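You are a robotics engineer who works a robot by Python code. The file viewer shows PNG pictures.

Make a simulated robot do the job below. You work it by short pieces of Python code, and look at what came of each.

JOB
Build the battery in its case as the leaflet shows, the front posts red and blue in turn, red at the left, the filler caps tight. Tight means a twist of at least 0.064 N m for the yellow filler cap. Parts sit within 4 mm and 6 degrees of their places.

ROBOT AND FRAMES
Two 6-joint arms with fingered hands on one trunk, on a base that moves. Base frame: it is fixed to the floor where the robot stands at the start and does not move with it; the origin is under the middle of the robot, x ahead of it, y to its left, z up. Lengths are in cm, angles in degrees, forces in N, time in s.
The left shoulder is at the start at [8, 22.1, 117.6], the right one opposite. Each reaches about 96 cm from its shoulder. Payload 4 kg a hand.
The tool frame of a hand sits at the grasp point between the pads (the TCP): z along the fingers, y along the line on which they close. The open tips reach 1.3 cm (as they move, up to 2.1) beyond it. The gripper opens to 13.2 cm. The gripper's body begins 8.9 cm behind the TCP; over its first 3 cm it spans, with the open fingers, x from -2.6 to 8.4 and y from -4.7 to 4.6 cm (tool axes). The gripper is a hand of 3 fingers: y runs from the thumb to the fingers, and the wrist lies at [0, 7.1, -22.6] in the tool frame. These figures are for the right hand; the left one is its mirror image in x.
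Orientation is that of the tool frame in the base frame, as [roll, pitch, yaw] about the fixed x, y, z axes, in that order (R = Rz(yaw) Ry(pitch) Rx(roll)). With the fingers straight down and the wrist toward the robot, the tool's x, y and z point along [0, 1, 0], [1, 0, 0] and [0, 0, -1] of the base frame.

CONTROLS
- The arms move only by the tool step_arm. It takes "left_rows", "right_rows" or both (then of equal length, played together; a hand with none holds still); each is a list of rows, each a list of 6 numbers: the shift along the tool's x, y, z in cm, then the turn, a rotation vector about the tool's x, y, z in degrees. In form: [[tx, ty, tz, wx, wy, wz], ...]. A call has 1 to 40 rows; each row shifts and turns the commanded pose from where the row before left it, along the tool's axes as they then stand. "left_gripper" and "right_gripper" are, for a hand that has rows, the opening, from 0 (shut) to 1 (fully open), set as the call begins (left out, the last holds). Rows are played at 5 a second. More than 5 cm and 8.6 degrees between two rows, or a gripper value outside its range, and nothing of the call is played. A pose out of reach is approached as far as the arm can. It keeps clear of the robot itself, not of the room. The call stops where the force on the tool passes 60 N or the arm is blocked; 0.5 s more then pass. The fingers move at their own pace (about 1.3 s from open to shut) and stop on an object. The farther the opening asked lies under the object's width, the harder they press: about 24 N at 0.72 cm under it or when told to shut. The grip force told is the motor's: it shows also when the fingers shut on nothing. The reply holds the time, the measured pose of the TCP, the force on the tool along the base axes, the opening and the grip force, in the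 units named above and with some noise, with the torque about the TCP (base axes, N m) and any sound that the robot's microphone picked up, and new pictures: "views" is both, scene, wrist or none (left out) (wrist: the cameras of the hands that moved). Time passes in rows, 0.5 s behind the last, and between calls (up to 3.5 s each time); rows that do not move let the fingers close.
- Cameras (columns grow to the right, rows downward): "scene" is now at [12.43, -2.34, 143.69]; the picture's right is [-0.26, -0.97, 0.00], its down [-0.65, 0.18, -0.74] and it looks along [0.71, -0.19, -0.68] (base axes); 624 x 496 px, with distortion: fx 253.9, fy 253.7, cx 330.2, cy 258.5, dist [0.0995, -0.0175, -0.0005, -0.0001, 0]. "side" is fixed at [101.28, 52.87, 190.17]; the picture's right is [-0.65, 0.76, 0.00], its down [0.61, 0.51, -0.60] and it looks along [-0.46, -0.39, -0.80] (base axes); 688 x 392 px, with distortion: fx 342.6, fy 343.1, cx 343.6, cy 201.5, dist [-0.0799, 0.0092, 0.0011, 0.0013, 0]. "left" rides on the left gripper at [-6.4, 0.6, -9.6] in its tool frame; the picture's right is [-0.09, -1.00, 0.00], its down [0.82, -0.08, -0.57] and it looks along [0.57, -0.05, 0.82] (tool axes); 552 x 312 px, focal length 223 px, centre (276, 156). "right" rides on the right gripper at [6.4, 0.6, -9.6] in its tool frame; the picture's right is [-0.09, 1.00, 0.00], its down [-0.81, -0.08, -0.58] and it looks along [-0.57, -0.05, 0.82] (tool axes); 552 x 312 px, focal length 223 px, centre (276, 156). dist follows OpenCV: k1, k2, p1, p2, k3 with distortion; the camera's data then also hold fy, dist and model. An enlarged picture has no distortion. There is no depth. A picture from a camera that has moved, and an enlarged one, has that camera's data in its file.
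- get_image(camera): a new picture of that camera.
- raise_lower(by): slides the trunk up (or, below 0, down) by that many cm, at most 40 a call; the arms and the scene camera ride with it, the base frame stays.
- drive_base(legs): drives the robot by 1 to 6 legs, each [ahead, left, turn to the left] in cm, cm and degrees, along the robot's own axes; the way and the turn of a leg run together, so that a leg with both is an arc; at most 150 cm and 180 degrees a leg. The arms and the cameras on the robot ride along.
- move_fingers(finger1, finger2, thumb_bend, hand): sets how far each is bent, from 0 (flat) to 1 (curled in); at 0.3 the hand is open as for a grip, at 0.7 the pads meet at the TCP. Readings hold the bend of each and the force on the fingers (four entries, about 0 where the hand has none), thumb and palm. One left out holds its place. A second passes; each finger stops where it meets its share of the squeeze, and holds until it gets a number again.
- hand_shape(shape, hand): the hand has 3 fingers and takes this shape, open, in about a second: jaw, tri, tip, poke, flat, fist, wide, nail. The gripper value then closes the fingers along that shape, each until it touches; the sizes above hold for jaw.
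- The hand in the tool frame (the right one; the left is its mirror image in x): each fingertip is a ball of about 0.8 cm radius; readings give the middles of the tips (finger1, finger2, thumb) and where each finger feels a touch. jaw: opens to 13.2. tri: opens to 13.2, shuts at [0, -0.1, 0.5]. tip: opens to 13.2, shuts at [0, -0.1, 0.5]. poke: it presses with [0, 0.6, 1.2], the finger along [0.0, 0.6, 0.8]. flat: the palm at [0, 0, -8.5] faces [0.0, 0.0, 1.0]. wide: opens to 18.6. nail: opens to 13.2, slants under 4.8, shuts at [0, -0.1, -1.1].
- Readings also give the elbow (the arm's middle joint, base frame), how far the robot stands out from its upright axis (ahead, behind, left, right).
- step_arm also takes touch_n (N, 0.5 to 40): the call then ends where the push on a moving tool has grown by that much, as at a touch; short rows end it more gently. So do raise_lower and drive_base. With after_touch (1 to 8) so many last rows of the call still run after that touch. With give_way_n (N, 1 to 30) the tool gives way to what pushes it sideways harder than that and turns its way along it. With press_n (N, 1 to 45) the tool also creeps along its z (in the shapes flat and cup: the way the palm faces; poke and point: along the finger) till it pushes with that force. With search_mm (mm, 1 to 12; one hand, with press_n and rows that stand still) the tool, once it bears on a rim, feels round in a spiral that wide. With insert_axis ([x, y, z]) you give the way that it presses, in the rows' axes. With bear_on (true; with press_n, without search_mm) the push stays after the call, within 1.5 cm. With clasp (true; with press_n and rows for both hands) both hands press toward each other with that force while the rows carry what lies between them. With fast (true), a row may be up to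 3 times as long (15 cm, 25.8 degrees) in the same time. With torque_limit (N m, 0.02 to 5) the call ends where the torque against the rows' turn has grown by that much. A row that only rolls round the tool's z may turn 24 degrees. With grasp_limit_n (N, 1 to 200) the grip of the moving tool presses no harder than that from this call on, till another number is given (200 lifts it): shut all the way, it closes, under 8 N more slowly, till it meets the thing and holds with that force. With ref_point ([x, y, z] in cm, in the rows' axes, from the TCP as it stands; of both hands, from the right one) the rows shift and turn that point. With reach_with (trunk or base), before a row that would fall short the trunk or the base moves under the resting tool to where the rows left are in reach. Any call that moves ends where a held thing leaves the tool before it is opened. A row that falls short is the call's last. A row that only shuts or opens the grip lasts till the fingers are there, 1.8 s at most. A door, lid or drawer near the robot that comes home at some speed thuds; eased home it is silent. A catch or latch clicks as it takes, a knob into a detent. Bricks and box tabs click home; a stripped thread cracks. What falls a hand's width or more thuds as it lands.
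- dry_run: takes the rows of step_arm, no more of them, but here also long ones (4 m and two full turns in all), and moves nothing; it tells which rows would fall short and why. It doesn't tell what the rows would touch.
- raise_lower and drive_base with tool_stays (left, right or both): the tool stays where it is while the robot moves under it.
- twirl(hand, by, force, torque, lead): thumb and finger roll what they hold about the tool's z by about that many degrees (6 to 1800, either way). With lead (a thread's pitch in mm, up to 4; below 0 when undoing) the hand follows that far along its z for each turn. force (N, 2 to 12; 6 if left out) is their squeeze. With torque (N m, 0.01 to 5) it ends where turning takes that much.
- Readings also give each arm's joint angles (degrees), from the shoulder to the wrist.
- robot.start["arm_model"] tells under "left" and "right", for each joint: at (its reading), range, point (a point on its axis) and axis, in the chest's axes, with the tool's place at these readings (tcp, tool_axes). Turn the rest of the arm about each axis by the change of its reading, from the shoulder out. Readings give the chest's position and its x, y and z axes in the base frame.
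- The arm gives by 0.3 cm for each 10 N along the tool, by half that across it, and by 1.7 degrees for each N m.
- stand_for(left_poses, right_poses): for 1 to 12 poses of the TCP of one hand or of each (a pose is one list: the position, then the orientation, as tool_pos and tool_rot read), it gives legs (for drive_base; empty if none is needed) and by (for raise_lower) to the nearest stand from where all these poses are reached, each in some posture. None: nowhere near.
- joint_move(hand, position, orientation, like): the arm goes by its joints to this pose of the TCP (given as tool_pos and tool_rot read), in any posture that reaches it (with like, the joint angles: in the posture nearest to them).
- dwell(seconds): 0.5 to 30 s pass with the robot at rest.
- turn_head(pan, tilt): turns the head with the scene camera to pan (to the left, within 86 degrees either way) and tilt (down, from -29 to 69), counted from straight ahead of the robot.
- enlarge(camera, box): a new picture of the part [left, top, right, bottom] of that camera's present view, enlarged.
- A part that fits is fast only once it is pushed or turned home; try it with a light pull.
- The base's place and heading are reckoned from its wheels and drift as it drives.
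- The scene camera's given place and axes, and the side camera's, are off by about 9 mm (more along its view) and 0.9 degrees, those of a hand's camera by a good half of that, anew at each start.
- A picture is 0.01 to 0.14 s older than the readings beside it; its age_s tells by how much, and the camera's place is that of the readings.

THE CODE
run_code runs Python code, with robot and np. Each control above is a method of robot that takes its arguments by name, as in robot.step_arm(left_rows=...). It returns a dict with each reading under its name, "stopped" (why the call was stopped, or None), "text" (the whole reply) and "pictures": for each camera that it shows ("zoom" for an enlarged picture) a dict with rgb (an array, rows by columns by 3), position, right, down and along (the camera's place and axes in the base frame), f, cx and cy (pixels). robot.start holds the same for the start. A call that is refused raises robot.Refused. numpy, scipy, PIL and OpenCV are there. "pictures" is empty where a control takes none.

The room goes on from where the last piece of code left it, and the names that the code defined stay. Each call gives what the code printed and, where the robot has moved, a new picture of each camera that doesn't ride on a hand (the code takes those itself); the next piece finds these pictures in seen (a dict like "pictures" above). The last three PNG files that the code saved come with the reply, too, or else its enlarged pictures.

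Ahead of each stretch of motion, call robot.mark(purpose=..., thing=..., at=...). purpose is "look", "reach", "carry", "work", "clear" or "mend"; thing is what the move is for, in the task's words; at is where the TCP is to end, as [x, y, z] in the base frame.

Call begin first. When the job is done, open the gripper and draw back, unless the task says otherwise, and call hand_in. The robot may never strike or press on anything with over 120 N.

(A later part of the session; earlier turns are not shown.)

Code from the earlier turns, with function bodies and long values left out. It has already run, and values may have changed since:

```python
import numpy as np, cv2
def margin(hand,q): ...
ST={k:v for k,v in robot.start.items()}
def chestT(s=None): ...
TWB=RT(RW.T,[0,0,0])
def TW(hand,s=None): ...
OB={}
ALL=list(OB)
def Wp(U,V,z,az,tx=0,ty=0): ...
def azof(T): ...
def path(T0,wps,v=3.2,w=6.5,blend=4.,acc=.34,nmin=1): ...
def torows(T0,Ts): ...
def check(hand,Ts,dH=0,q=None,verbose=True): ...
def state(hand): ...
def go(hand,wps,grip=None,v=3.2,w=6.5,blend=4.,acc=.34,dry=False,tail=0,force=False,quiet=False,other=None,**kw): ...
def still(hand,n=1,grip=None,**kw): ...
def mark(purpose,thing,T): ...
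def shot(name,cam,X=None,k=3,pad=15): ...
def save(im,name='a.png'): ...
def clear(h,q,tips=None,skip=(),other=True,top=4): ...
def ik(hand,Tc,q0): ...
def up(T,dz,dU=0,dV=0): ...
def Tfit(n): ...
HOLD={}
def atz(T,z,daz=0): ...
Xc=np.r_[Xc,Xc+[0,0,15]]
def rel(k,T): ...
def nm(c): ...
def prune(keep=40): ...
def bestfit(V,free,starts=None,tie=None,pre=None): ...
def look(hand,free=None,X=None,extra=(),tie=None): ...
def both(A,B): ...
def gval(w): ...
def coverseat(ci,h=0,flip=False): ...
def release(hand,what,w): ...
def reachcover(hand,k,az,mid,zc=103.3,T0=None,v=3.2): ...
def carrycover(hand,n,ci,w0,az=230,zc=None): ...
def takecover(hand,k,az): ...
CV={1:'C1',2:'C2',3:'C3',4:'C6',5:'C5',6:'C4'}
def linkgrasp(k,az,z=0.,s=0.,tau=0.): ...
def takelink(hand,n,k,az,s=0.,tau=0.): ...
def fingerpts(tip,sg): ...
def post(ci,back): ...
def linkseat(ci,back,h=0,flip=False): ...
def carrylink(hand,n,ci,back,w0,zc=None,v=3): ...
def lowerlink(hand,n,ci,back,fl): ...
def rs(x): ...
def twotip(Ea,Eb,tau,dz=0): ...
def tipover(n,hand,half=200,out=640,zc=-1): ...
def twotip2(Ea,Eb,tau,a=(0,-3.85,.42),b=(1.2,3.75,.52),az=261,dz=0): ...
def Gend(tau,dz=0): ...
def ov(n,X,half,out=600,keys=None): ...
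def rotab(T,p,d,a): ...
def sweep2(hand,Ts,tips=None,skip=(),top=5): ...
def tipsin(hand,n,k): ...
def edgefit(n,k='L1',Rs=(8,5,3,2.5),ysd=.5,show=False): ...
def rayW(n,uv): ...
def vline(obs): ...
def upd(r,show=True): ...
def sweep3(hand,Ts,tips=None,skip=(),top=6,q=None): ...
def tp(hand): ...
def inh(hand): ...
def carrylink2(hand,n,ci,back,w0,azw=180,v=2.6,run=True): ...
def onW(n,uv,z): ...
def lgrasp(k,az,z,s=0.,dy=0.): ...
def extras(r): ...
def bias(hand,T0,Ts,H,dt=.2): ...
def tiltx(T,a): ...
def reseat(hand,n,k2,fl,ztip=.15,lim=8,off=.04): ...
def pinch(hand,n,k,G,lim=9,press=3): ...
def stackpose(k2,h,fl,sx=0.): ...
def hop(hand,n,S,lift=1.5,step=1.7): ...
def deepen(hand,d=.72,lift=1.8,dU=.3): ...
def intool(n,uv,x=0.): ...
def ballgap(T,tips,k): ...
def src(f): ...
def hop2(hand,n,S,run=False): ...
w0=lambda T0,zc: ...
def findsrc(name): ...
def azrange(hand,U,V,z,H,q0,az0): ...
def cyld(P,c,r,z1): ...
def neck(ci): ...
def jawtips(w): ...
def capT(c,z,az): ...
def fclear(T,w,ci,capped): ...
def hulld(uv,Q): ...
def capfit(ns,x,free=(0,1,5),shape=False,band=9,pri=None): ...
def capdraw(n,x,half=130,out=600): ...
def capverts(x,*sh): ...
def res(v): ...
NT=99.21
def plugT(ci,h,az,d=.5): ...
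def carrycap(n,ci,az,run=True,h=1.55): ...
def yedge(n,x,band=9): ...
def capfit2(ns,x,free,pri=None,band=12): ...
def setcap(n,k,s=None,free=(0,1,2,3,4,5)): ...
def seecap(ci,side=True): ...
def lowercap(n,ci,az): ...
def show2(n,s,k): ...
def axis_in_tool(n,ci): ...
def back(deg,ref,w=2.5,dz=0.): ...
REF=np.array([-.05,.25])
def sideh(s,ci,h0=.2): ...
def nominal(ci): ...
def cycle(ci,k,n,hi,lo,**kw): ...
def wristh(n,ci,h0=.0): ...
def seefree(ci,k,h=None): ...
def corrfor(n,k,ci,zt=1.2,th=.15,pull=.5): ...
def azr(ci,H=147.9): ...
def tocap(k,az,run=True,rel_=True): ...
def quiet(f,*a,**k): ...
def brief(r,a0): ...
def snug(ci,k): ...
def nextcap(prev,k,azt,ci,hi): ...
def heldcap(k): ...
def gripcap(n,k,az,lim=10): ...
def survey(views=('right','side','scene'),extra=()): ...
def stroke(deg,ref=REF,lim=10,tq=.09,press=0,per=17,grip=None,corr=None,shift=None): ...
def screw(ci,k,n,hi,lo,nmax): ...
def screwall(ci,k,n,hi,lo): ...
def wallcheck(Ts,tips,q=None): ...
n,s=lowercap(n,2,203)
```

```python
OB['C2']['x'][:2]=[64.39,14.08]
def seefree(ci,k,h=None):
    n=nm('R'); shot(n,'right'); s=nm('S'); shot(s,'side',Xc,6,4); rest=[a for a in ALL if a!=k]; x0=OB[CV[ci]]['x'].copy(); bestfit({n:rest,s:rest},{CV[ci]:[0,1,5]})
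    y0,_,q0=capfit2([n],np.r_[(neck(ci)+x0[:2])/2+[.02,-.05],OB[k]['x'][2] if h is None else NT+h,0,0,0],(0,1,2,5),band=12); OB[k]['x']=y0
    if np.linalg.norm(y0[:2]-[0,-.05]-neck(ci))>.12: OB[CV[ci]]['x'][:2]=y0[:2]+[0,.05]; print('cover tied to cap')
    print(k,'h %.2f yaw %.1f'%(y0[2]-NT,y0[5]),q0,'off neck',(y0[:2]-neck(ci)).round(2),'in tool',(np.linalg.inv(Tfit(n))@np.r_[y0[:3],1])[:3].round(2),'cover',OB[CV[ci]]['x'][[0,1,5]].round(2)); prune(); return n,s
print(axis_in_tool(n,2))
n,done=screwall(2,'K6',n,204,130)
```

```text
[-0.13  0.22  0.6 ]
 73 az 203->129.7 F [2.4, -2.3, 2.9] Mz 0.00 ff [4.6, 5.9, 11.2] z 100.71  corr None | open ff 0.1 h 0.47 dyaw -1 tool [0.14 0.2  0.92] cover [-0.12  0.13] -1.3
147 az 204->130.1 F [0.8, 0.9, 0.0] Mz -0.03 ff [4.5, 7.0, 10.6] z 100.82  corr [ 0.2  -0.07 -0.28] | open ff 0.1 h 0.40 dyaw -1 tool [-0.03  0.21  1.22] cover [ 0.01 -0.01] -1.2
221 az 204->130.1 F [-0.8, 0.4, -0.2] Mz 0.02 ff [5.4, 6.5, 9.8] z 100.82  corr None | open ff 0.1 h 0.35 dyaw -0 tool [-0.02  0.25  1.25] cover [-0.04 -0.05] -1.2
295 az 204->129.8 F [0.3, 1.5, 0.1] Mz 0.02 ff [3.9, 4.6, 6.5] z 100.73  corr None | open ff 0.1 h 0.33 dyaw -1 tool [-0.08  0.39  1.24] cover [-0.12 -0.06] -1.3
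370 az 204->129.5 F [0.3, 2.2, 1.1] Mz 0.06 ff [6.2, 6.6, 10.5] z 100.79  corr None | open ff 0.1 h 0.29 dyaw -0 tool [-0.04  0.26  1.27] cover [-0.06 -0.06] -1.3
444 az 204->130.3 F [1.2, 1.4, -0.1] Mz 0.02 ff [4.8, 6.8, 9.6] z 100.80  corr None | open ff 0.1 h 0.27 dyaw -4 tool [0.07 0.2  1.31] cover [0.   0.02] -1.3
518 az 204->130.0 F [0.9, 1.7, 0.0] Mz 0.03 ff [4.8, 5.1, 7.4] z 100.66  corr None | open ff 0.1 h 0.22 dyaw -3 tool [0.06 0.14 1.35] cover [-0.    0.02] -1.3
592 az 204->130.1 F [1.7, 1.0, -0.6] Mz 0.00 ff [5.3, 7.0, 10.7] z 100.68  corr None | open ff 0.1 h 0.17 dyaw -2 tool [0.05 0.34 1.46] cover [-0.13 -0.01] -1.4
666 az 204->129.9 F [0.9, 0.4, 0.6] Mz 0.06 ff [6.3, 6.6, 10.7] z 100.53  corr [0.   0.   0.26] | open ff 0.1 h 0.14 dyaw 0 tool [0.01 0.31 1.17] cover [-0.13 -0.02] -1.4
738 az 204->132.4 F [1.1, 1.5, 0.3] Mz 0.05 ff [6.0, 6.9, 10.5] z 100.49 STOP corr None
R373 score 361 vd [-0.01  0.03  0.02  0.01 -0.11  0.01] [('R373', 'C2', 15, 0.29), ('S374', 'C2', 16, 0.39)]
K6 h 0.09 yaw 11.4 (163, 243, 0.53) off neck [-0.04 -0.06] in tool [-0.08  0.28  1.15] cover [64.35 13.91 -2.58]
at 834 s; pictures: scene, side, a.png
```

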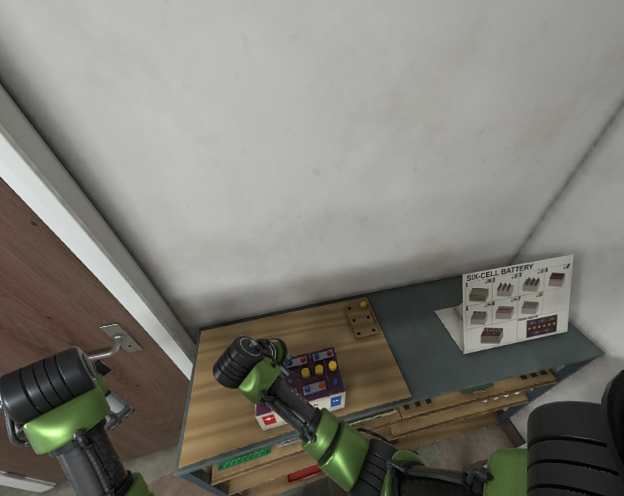

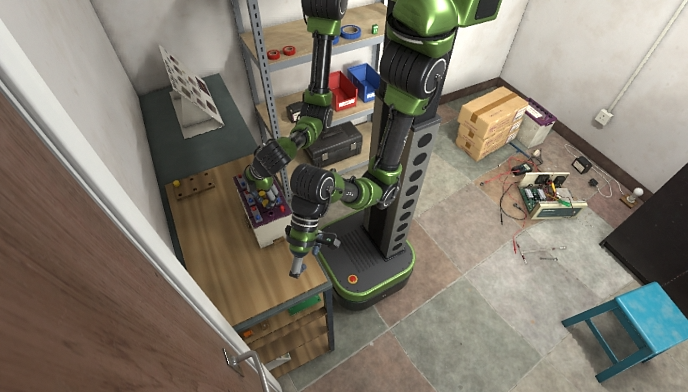

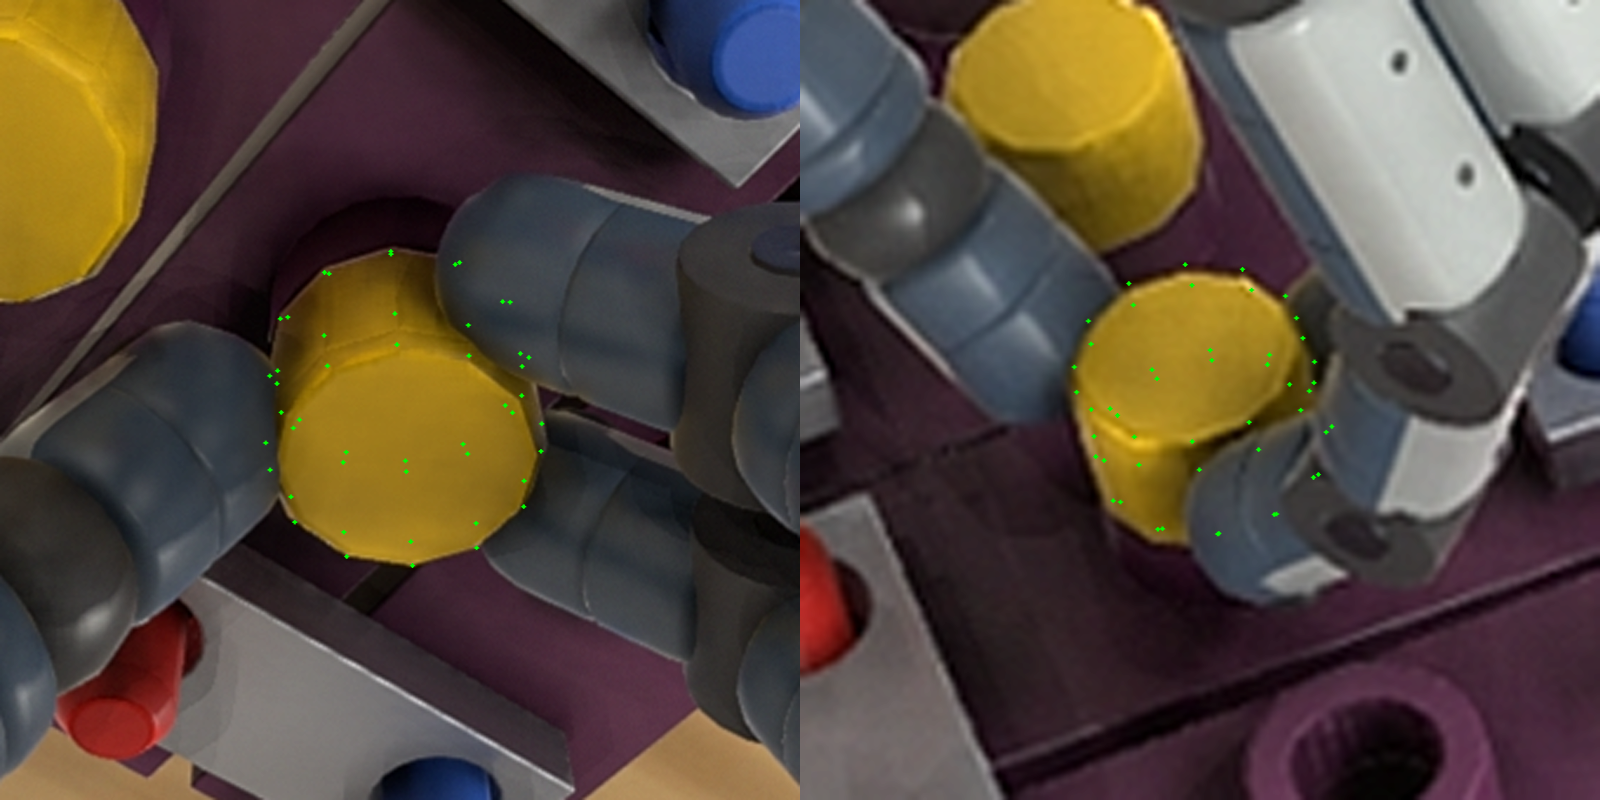

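```python
k='K6'; ci=2; y0=OB[k]['x'][5]-OB[CV[ci]]['x'][5]; a0=azof(TW('right'))%360
check('right',[capT(neck(2),100.5,a) for a in(131,128,126.2)])
mark('work','filler cap',capT(neck(ci),100.5,a0-6))
r=stroke(6.2,lim=12,tq=.11,per=2.1)
n,s=seefree(ci,k,.1); print('cap turned on cover %.1f'%((y0-(OB[k]['x'][5]-OB[CV[ci]]['x'][5])+10)%30-10)); show2(n,s,k)
```

```text
check right n 3 err 0.00@1 margin 1.9 elbow z 113 step 2 end [ -43.   16.   98.  -44. -113. -100.]
right t 835.2 pos [ 64.57  13.61 100.47] az 126.30 lean [-0.32  0.26] F [-0.35 -0.78 -0.1 ] M [0.02 0.02 0.12] w 1.41 grip 11.8 H 147.91
  tips [[1.18, 1.27, 0.51], [-1.14, 1.52, 0.49], [0.03, -1.48, 0.39]] ff [7.5, 6.1, 10.2] touch-off [[-0.45, -0.37, 0.01], [0.42, -0.4, 0.01], [-0.12, 0.5, -0.05]]
  turned 6.1 in 1.5 s
R375 score 396 vd [-0.05  0.09  0.05 -0.06 -0.08 -0.04] [('R375', 'C2', 16, 0.43), ('S376', 'C2', 14, 0.36)]
K6 h 0.07 yaw 7.4 (167, 233, 0.52) off neck [-0.04 -0.04] in tool [-0.07  0.27  1.12] cover [64.39 13.92 -2.89]
cap turned on cover 3.6
at 835 s; pictures: scene, side, a.png
```

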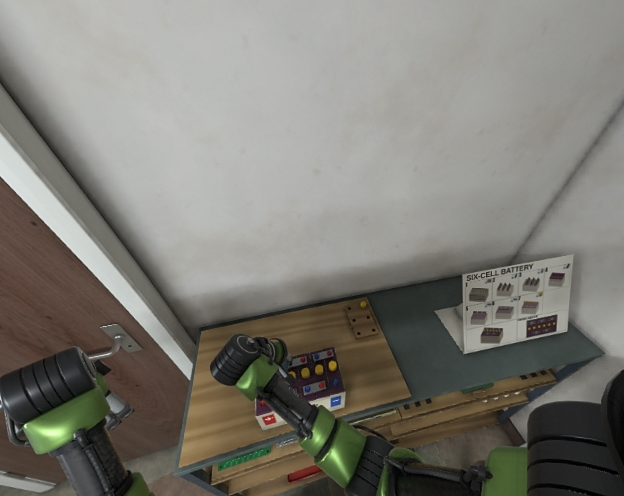

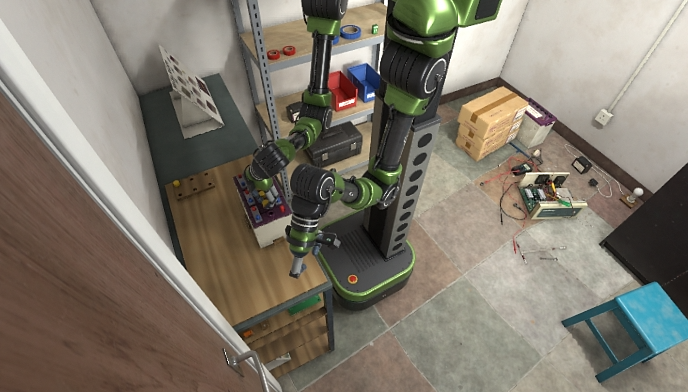

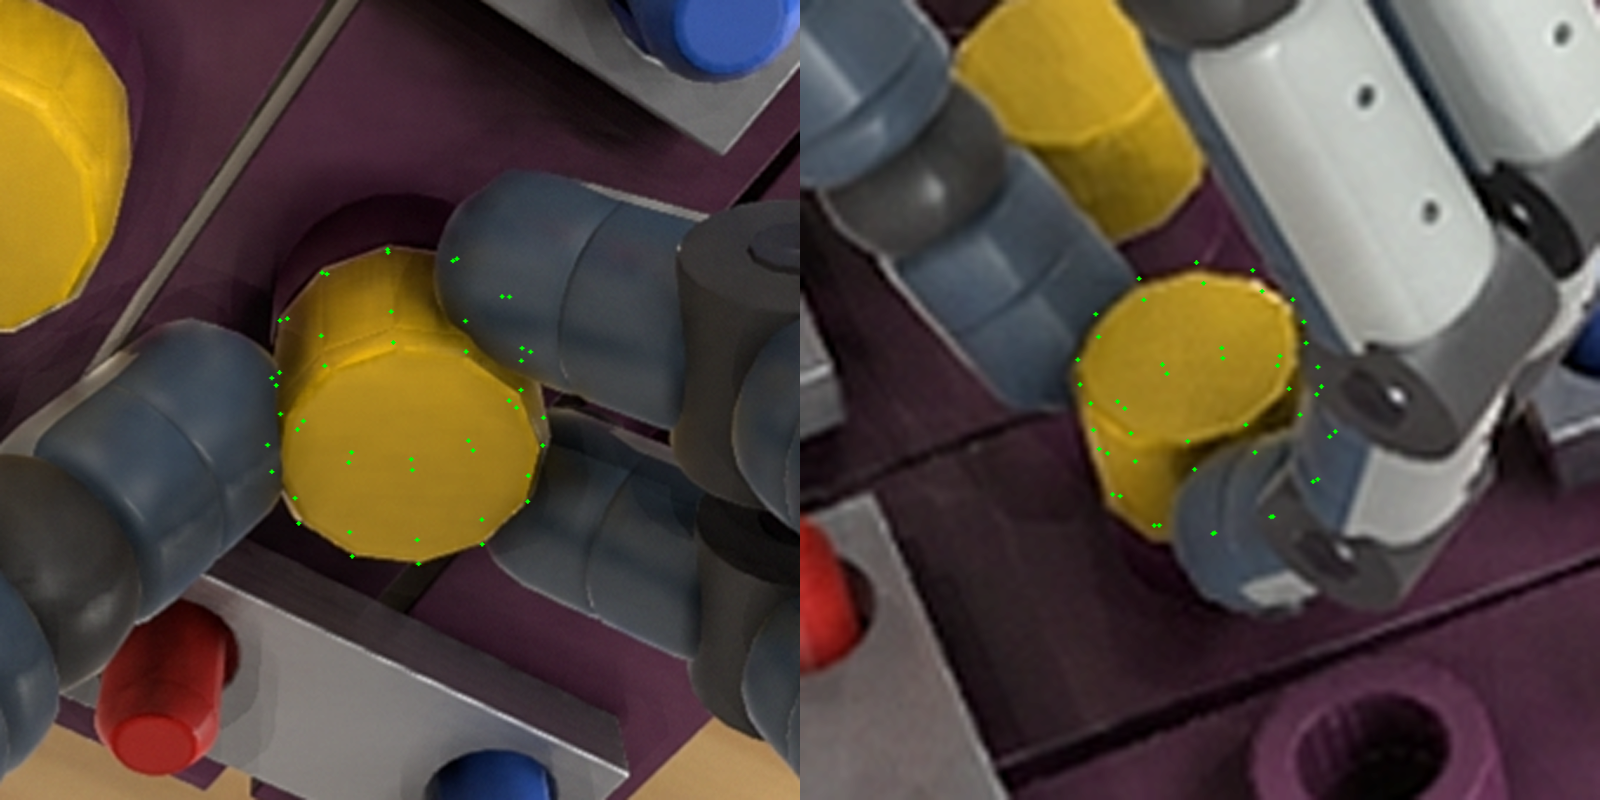

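```python
def tocap(k,az,run=True,rel_=True,az0=140):
    T0=TW('right'); Th=capT(OB[k]['x'],90.1,az); c=(T0@np.r_[REF,0,1])[:2]; w=[capT(c,104.1,az0),atz(Th,104.1),Th]; kw=dict(v=3.0,blend=[1.6,5],acc=.3)
    Ts=go('right',w,dry=True,**kw); sweep3('right',Ts[1:],jawtips(2.8),top=7); wallcheck(Ts,jawtips(2.8))
    if not run: return
    if rel_: mark('clear','filler cap',up(T0,3)); still('right',1,grip=gval(2.4)); HOLD.pop('right',None)
    mark('reach','filler cap',Th); go('right',w,grip=gval(2.8),tail=1,quiet=True,**kw); tp('right')
    n=look('right',{k:[0,1]}); print(k,OB[k]['x'][:2].round(2),'in tool',(np.linalg.inv(Tfit(n))@np.r_[OB[k]['x'][:3],1])[:3].round(2)); return n
tocap('K3',135,run=False,az0=142)
```

```text
check right n 24 err 0.00@18 margin 2.7 elbow z 113 step 6 end [   6.   39.   43.  -31.  -54. -127.]
  clear [(0.2, 'f0', 'K6', 0), (0.4, 'f1', 'K6', 0), (0.4, 'f2', 'K6', 0), (0.7, 'f2', 'K2', 0), (0.8, 'f0', 'P1', 0), (1.2, 'f0', 'K3', 22), (1.2, 'f1', 'K3', 22)]
wall (2.3, 'g2', 19) margin 2.7
at 835 s; pictures: none, as the robot has not moved
```

```python
n,s=nextcap('K6','K3',135,1,204)
```

```text
check right n 24 err 0.00@18 margin 2.6 elbow z 113 step 6 end [   6.   39.   43.  -31.  -54. -127.]
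  clear [(0.4, 'f0', 'K6', 0), (0.5, 'f1', 'K6', 0), (0.6, 'f2', 'K6', 0), (0.8, 'f2', 'K2', 0), (0.9, 'f0', 'P1', 0), (1.2, 'f0', 'K3', 22), (1.2, 'f1', 'K3', 22)]
wall (2.3, 'g2', 19) margin 2.6
right t 836.5 pos [ 64.52  13.56 100.51] az 126.00 lean [-0.1  0.3] F [-0.16 -0.7   0.1 ] M [0.01 0.   0.  ] w 2.3 grip 0.0 H 147.91
right t 842.4 pos [ 91.65 -23.1   90.08] az 135.30 lean [0.14 0.14] F [ 0.7  0.7 -0.3] M [ 0.02  0.01 -0.01] w 2.65 grip 0.1 H 147.96
  tips [[1.21, 2.09, 0.63], [-1.23, 2.16, 0.56], [-0.08, -2.3, 0.4]] ff [0.1, 0.0, 0.0] touch-off [None, None, None]
R377 score 20 vd [-0.    0.02 -0.02 -0.01  0.    0.  ] [('R377', 'K3', 33, 0.82)]
K3 [ 91.57 -22.75] in tool [-0.16  0.29  3.75]
STOPPED: stopped in row 7 (right hand): the force on the tool changed by as much as was asked; the commanded pose now lies on the row's line, as far along as the tool got
right t 844.6 pos [ 91.76 -22.87  87.63] az 134.80 lean [0.   0.14] F [-0.25  0.65 -0.5 ] M [ 0.01 -0.02  0.04] w 2.86 grip 0.0 H 147.96
right t 846.2 pos [ 91.87 -22.91  87.78] az 134.80 lean [0.   0.14] F [-1.11  0.11  0.2 ] M [ 0.01 -0.03  0.02] w 1.66 grip 10.7 H 147.96
  tips [[1.21, 1.68, 0.6], [-1.24, 1.61, 0.51], [0.01, -1.5, 0.36]] ff [4.6, 3.8, 8.4] touch-off [[-0.52, -0.34, -0.16], [0.54, -0.42, -0.18], [-0.06, 0.74, 0.08]]
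R378 score 18 vd [-0.   -0.01  0.02  0.01  0.    0.  ] [('R378', 'K3', 29, 0.64)]
K3 [ 91.49 -22.7   86.65  -0.73  -3.67   0.96] (213, 277, 0.32) in tool [0.05 0.36 1.23] axis [2.2 3.2]
  check right n 27 err 0.00@2 margin 8.2 elbow z 112 step 6 end [ -42.   10.  108.  -12.  -80. -163.]
  held [(1.5, 'C1', 26), (1.5, 'K6', 26), (2.1, 'C2', 26), (2.1, 'P2', 26)]
  clear [(0.7, 'f0', 'K6', 25), (1.2, 'f1', 'P2', 25), (1.4, 'f0', 'C1', 25), (1.5, 'f1', 'C1', 25), (1.6, 'f0', 'C2', 25), (1.6, 'f2', 'C1', 25)]
  arms (np.float64(14.3), 'fore', 'wrist', 25)
right t 852.7 pos [ 64.57  17.99 101.6 ] az 204.10 lean [ 0.26 -0.1 ] F [-0.67  0.07 -0.1 ] M [ 0.03  0.01 -0.01] w 1.66 grip 7.0 H 147.90
  tips [[1.26, 1.57, 0.49], [-1.19, 1.48, 0.42], [-0.03, -1.55, 0.41]] ff [3.5, 3.2, 6.1] touch-off [[-0.57, -0.38, -0.02], [0.43, -0.4, -0.01], [-0.1, 0.59, -0.07]]
R379 score 280 vd [-0.03  0.11  0.06 -0.09 -0.03 -0.07] [('R379', 'C1', 28, 0.37), ('S380', 'C1', 43, 0.3)]
K3 [ 64.32  17.97 100.35  -1.99  -3.32   9.72] (248, 360, 0.51) in tool [0.06 0.29 1.28] axis [-2.6  2.4]
plug off neck [ 0.03 -0.01] h 1.14 neck [64.32 17.96]
at 853 s; pictures: scene, side, a.png
```

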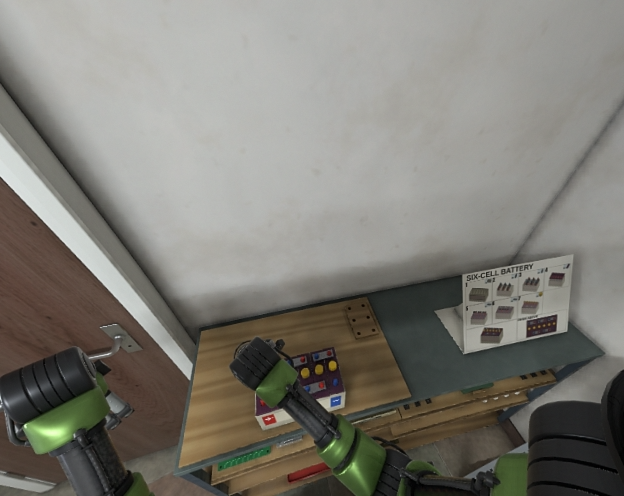

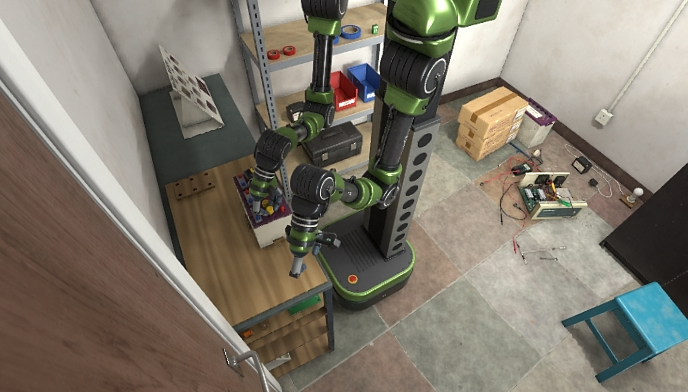

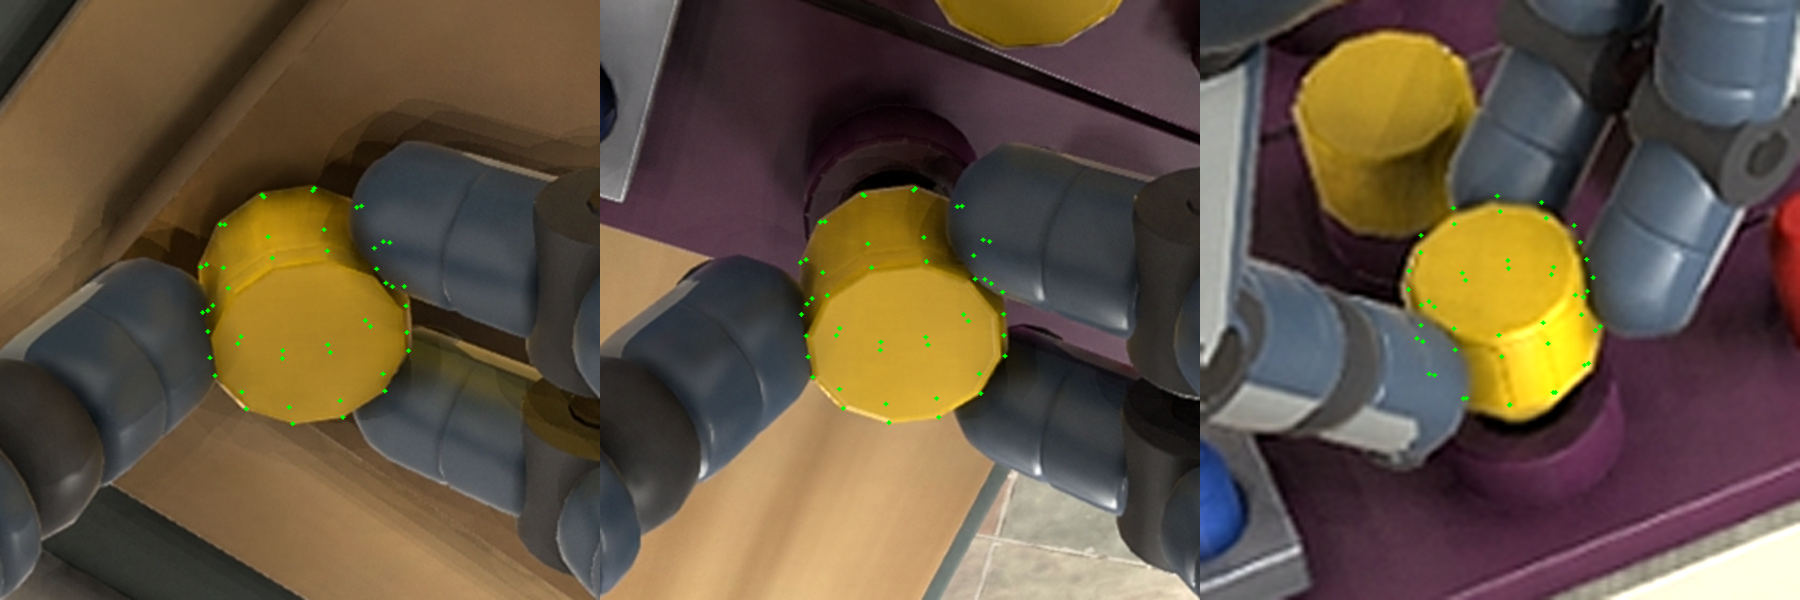

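```python
n,s=lowercap(n,1,204); show2(n,s,'K3')
print([(az,)+fclear(capT(neck(1),100.6,az),2.5,1,range(2,7)) for az in(128,131,134,200,204,206)])
both([TW('left')],[capT(neck(1),100.6,a) for a in range(204,128,-8)])
```

```text
STOPPED: stopped in row 7 (right hand): the force on the tool changed by as much as was asked; the commanded pose now lies on the row's line, as far along as the tool got
right t 854.6 pos [ 64.48  17.97 100.86] az 204.10 lean [-0.04  0.09] F [1.38 0.31 0.4 ] M [-0.03 -0.04  0.  ] w 1.62 grip 9.0 H 147.90
  tips [[1.15, 1.49, 0.47], [-1.19, 1.48, 0.42], [-0.03, -1.55, 0.41]] ff [4.3, 4.2, 8.4] touch-off [[-0.41, -0.39, 0.01], [0.46, -0.38, 0.01], [0.0, 0.56, -0.01]]
R381 score 270 vd [-0.09  0.01  0.11 -0.04 -0.07 -0.07] [('R381', 'C1', 16, 0.22), ('S382', 'C1', 32, 0.23)]
K3 [64.32 17.91 99.62 -3.22 -2.01 10.76] (249, 349, 0.57) in tool [0.07 0.28 1.28] axis [-3.6  1.4]
plug off neck [ 0.03 -0.08] h 0.41 neck [64.31 17.97]
[(128, 0.45, 2, 'n2'), (131, 0.59, 0, 'post1f'), (134, 0.52, 0, 'post1f'), (200, 0.08, 1, 'post1f'), (204, 0.06, 1, 'post1f'), (206, 0.06, 1, 'post1f')]
  arms (np.float64(8.3), 'fore', 'wrist', 9)
at 855 s; pictures: scene, side, a.png
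```

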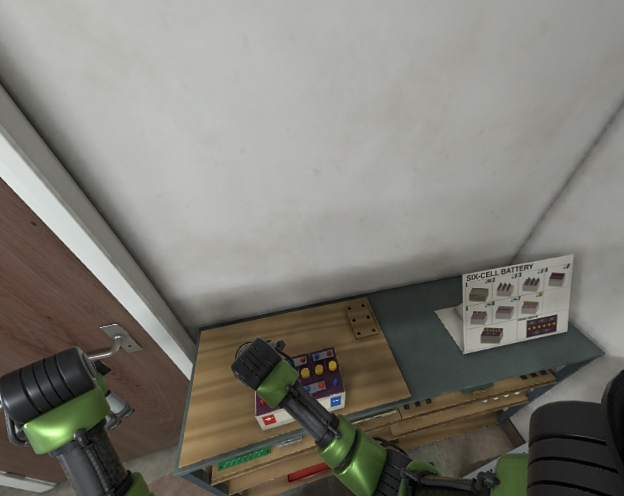

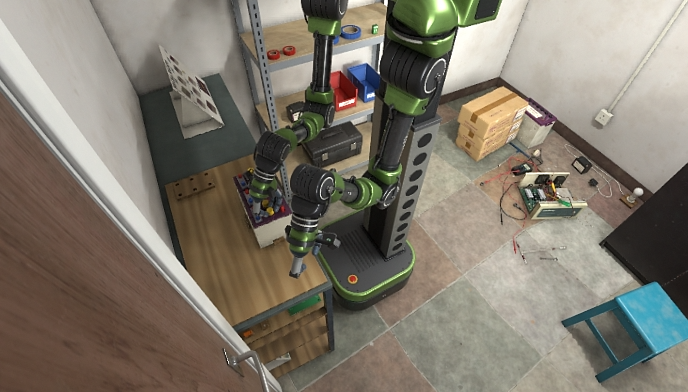

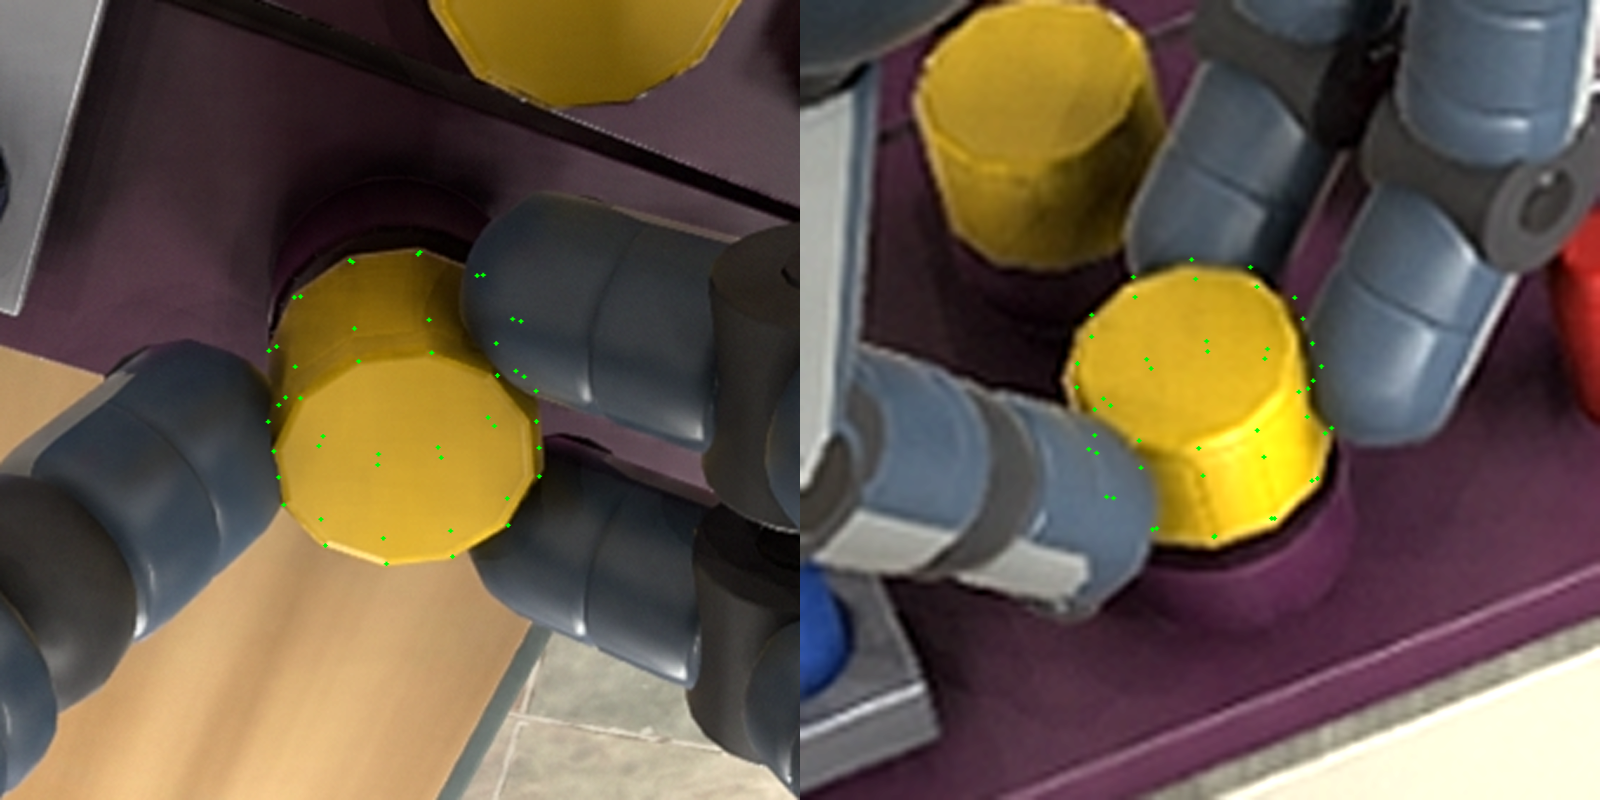

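```python
n,done=screwall(1,'K3',n,206,130)
```

```text
74 az 204->129.7 F [2.5, 0.9, 2.7] Mz 0.04 ff [6.1, 7.2, 11.0] z 100.77  corr None | open ff 0.1 h 0.44 dyaw -0 tool [0.08 0.4  1.08] cover [-0.25  0.01] -1.5
151 az 206->129.7 F [0.0, -1.7, 0.8] Mz 0.02 ff [5.9, 4.6, 9.4] z 100.73  corr None shift [ 0.09 -0.15] | open ff 0.1 h 0.37 dyaw -2 tool [0.02 0.32 1.11] cover [-0.13  0.07] -2.3
227 az 206->130.2 F [0.0, -1.0, 0.1] Mz 0.04 ff [6.5, 5.3, 11.3] z 100.71  corr None | open ff 0.1 h 0.32 dyaw -1 tool [-0.05  0.39  1.18] cover [-0.26  0.02] -1.6
303 az 206->130.1 F [0.2, -1.4, 0.5] Mz 0.00 ff [5.7, 6.2, 10.5] z 100.57  corr None shift [ 0.09 -0.16] | open ff 0.1 h 0.28 dyaw -2 tool [0.01 0.39 1.29] cover [-0.03  0.06] -2.2
379 az 206->130.0 F [0.1, -0.3, 0.1] Mz 0.00 ff [6.1, 5.2, 10.6] z 100.62  corr None | open ff 0.1 h 0.22 dyaw 2 tool [-0.02  0.39  1.24] cover [-0.09  0.02] -2.5
454 az 206->130.1 F [0.5, -0.1, 0.0] Mz -0.04 ff [6.1, 4.8, 9.8] z 100.57  corr None | open ff 0.1 h 0.23 dyaw -3 tool [0.03 0.42 1.23] cover [-0.02 -0.01] -2.5
530 az 206->129.9 F [-0.6, -0.3, 0.1] Mz -0.05 ff [6.7, 4.7, 11.0] z 100.54  corr None | open ff 0.1 h 0.16 dyaw 1 tool [-0.05  0.47  1.34] cover [-0.1  0. ] -2.7
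606 az 206->130.0 F [-0.7, 1.1, 0.1] Mz 0.00 ff [7.1, 4.9, 11.0] z 100.66  corr [-0.09  0.16  0.  ] | open ff 0.1 h 0.14 dyaw -1 tool [-0.    0.46  1.41] cover [-0.2  -0.06] -2.1
683 az 206->129.9 F [1.2, -0.5, 0.3] Mz 0.01 ff [6.1, 5.2, 10.4] z 100.66  corr None | open ff 0.1 h 0.09 dyaw 0 tool [0.05 0.44 1.4 ] cover [-0.17 -0.03] -2.5
733 az 206->155.5 F [0.8, -0.5, 0.2] Mz -0.02 ff [6.6, 5.9, 11.4] z 100.69 STOP corr None
R401 score 288 vd [-0.03  0.06  0.05  0.01 -0.   -0.05] [('R401', 'C1', 15, 0.79), ('S402', 'C1', 29, 0.4)]
K3 h 0.04 yaw 9.9 (207, 247, 0.21) off neck [-0.   -0.04] in tool [-0.02  0.38  1.37] cover [64.34 17.94 -2.44]
at 900 s; pictures: scene, side, a.png
```

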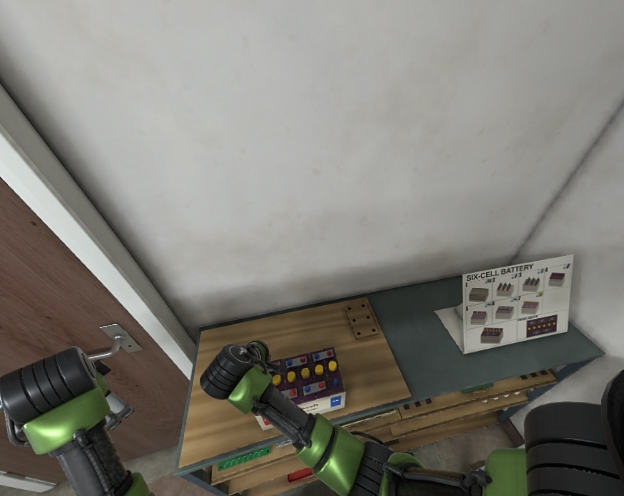

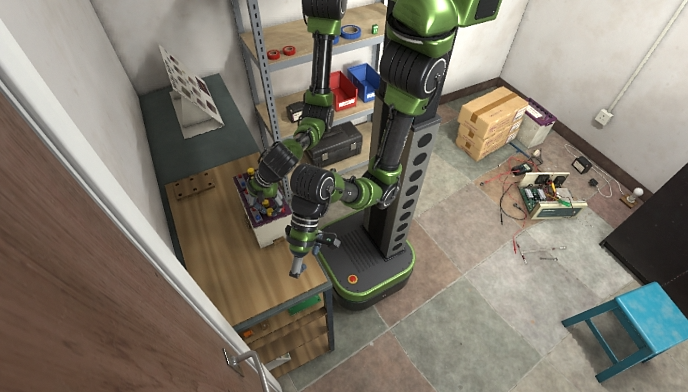

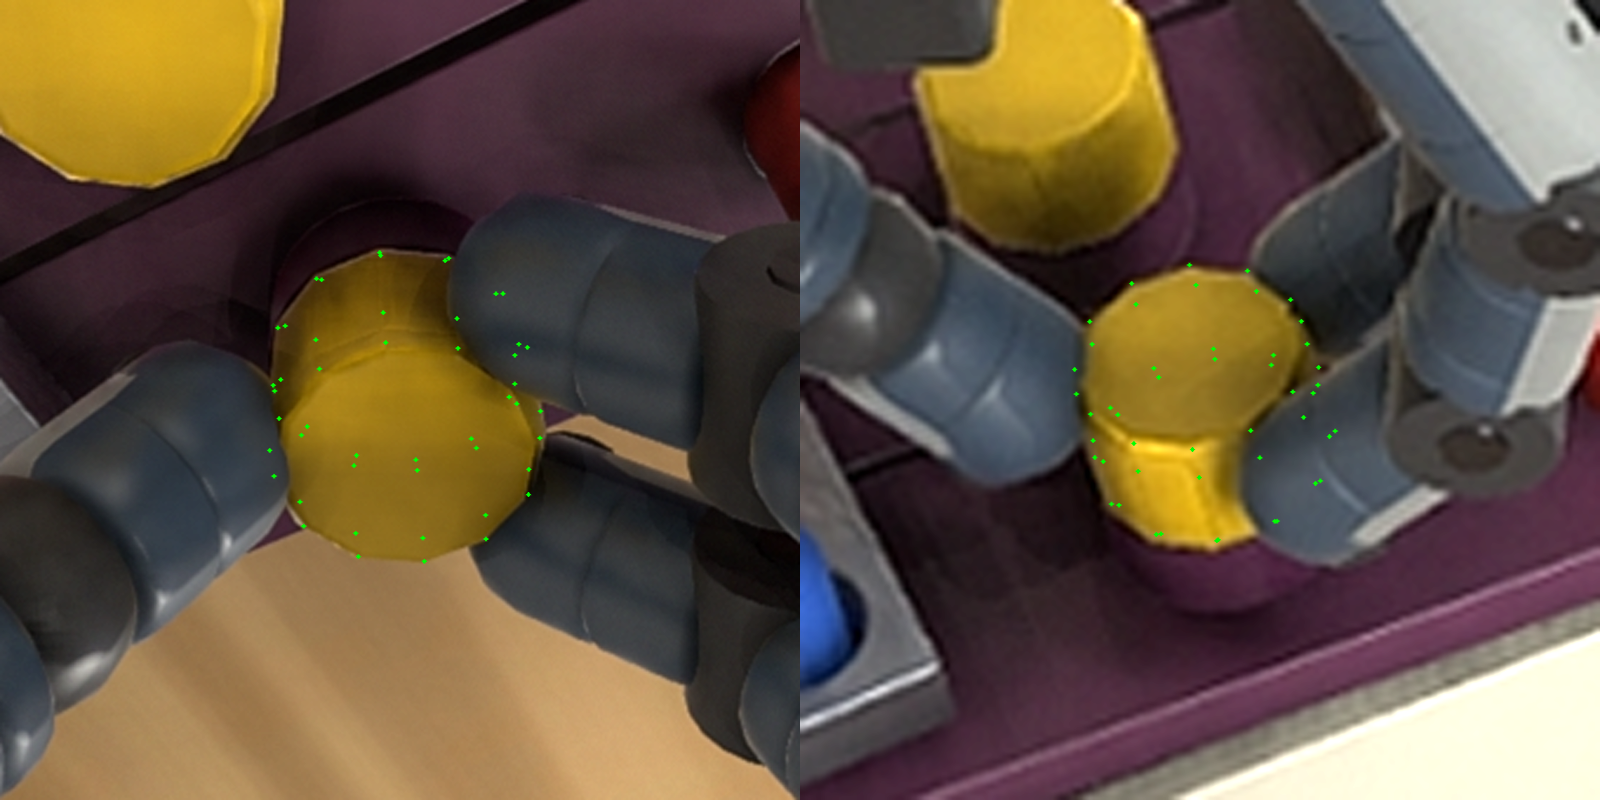

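```python
snug(1,'K3')
OB['K3']['x'][2]=NT-.05
ns=survey()
```

```text
STOPPED: stopped in row 4 (right hand): the torque grew by the amount asked; the commanded pose is now the measured one
right t 901.6 pos [ 64.72  17.61 100.7 ] az 147.60 lean [-0.31  0.08] F [ 1.06 -0.24 -0.6 ] M [0.02 0.03 0.08] w 1.49 grip 12.3 H 147.87
  tips [[1.18, 1.39, 0.52], [-1.26, 1.61, 0.55], [0.03, -1.45, 0.42]] ff [7.4, 5.9, 10.7] touch-off [[-0.47, -0.3, 0.02], [0.4, -0.37, -0.05], [-0.05, 0.63, 0.04]]
  turned 7.9 in 1.2 s
R403 score 309 vd [-0.14  0.07  0.07 -0.04 -0.06  0.  ] [('R403', 'C1', 17, 0.18), ('S404', 'C1', 28, 0.33)]
K3 h 0.04 yaw 7.8 (200, 250, 0.25) off neck [-0.03 -0.04] in tool [-0.04  0.36  1.36] cover [64.34 17.95 -3.37]
cap turned on cover 1.2
case [64.35  7.94 85.25  0.    0.   -1.04]
1 P2 (-0.08 -0.07 |0.11| -0.1) C1 (-0.20 -0.01 |0.20| -2.3)
2 P1 (+0.01 +0.02 |0.02| -0.6) C2 (-0.06 -0.03 |0.06| -1.4)
3 P3 (-0.09 +0.02 |0.10| -0.0) C3 (-0.22 -0.04 |0.23| -0.8)
4 P5 (-0.09 +0.02 |0.09| -0.4) C6 (-0.16 -0.04 |0.17| -1.0)
5 P4 (-0.07 -0.01 |0.07| -1.1) C5 (-0.16 -0.08 |0.18| -1.7)
6 P6 (-0.07 -0.01 |0.07| -1.2) C4 (-0.02 -0.11 |0.11| -1.4)
['L1 (-0.05 -0.03 |0.06| +2.8)', 'L5 (-0.18 +0.10 |0.21| +0.9)', 'L2 (-0.07 -0.12 |0.14| +1.7)', 'L3 (+0.04 +0.08 |0.09| -1.2)', 'L4 (-0.06 +0.12 |0.14| +1.8)']
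at 902 s; pictures: scene, side, a.png
```

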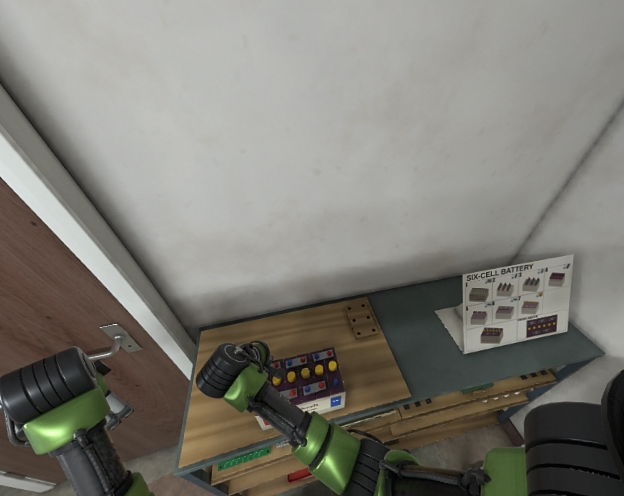

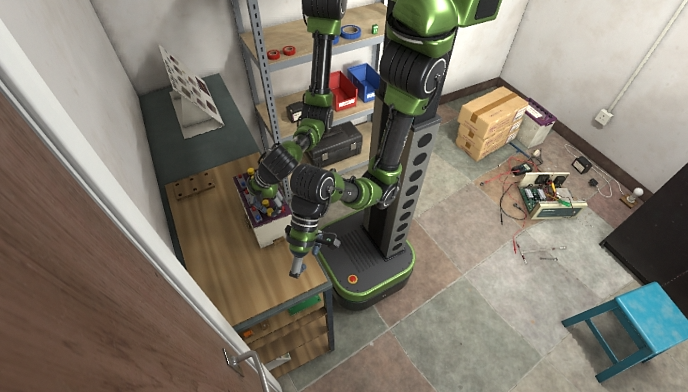

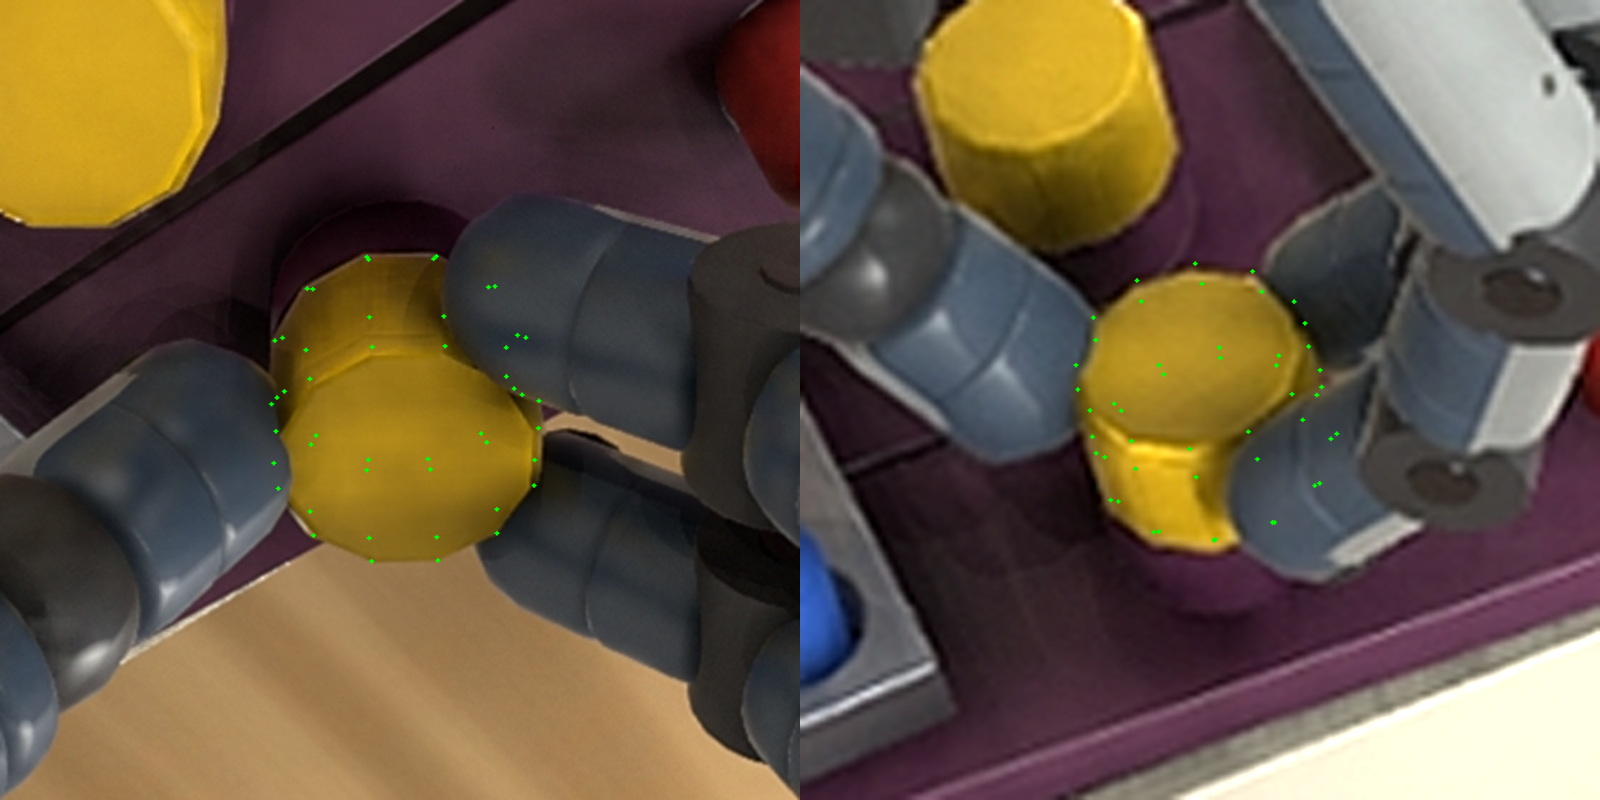

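```python
T0=TW('right'); c=(T0@np.r_[REF,0,1])[:2]; T1=capT(c,105,156); T2=Wp(63,-21,109,156)
Ts=path(T0,[T1],1.8,4,1,.4); check('right',Ts); Ts2=path(T1,[T2],3.2,6,1,.3); q=sweep3('right',Ts[1:],jawtips(2.4),skip=('K3',)); check('right',Ts2,q=q); sweep3('right',Ts2,jawtips(13.2),q=q)
print(clear('left',np.array(ST['left_joint angles']),jawtips(13.2)))
mark('clear','filler cap',T1); still('right',1,grip=gval(2.4)); HOLD.pop('right',None)
go('right',[T1],v=1.8,w=4,acc=.4,quiet=True)
mark('clear','filler cap',T2)
rows=torows(TW('right'),path(TW('right'),[T2],3.2,6,1,.3))
r=upd(robot.step_arm(right_rows=rows,right_gripper=1.,left_rows=[[0.]*6]*len(rows),left_gripper=1.,grasp_limit_n=200)); extras(r); state('right'); state('left')
ns=survey(views=('side','scene'))
save(np.hstack([ov(ns[0],[64,8,97],260,900,keys=['case']),ov(ns[1],[62,8,97],330,900,keys=['case'])]))
```

```text
check right n 4 err 0.00@2 margin 12.4 elbow z 113 step 4 end [ -46.   17.  103.  -39. -103. -124.]
  clear [(1.7, 'f0', 'P2', 0), (1.8, 'f2', 'K6', 0), (1.8, 'f2', 'P2', 0), (2.3, 'f1', 'C1', 0), (2.4, 'f0', 'C1', 0), (2.4, 'f0', 'K6', 0)]
  check right n 15 err 0.00@10 margin 2.7 elbow z 110 step 6 end [  10.   -2.  136.  -10.  -95. -169.]
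  clear [(3.8, 'f1', 'P2', 1), (4.0, 'f0', 'P2', 0), (4.1, 'f2', 'P1', 0), (4.4, 'f1', 'P1', 2), (4.5, 'f0', 'P1', 2), (4.5, 'f2', 'P3', 1)]
[(9.2, 'fore', 'o_wrist'), (9.7, 'fore', 'o_fore'), (11.7, 'wrist', 'o_wrist'), (12.2, 'wrist', 'o_fore')]
right t 902.8 pos [ 64.68  17.64 100.72] az 147.50 lean [-0.31  0.08] F [-0.68 -0.47 -0.4 ] M [-0.01  0.03  0.02] w 2.29 grip 0.1 H 147.87
right t 904.1 pos [ 64.54  17.64 104.75] az 155.80 lean [ 0.05 -0.13] F [ 0.22 -0.02  0.2 ] M [ 0.   -0.01 -0.03] w 2.4 grip 0.1 H 147.87
right t 908.1 pos [ 63.21 -21.1  109.14] az 155.80 lean [0.04 0.09] F [ 0.22 -0.02 -0.2 ] M [-0.01  0.03 -0.01] w 13.14 grip 0.1 H 147.93
left t 908.1 pos [ 62.89  45.67 111.78] az 222.10 lean [0.22 0.06] F [0.57 0.75 0.  ] M [-0.03  0.02 -0.01] w 13.2 grip 0.0 H 147.93
case [64.37  7.94 85.25  0.    0.   -1.05]
1 P2 (-0.09 +0.00 |0.09| -0.9) C1 (-0.21 -0.01 |0.21| -2.5)
2 P1 (-0.01 +0.03 |0.03| -0.7) C2 (-0.06 +0.02 |0.06| -1.2)
3 P3 (-0.11 +0.05 |0.12| -0.1) C3 (-0.22 -0.03 |0.23| -0.8)
4 P5 (-0.11 +0.03 |0.12| -0.3) C6 (-0.17 -0.04 |0.17| -1.0)
5 P4 (-0.08 -0.00 |0.08| -0.9) C5 (-0.17 -0.08 |0.19| -1.6)
6 P6 (-0.09 -0.01 |0.09| -1.0) C4 (-0.03 -0.10 |0.11| -1.3)
['L1 (-0.05 +0.01 |0.05| +2.6)', 'L5 (-0.20 +0.11 |0.23| +0.9)', 'L2 (-0.08 -0.11 |0.14| +1.8)', 'L3 (+0.02 +0.11 |0.11| -1.4)', 'L4 (-0.08 +0.12 |0.14| +1.8)']
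at 908 s; pictures: scene, side, a.png
```

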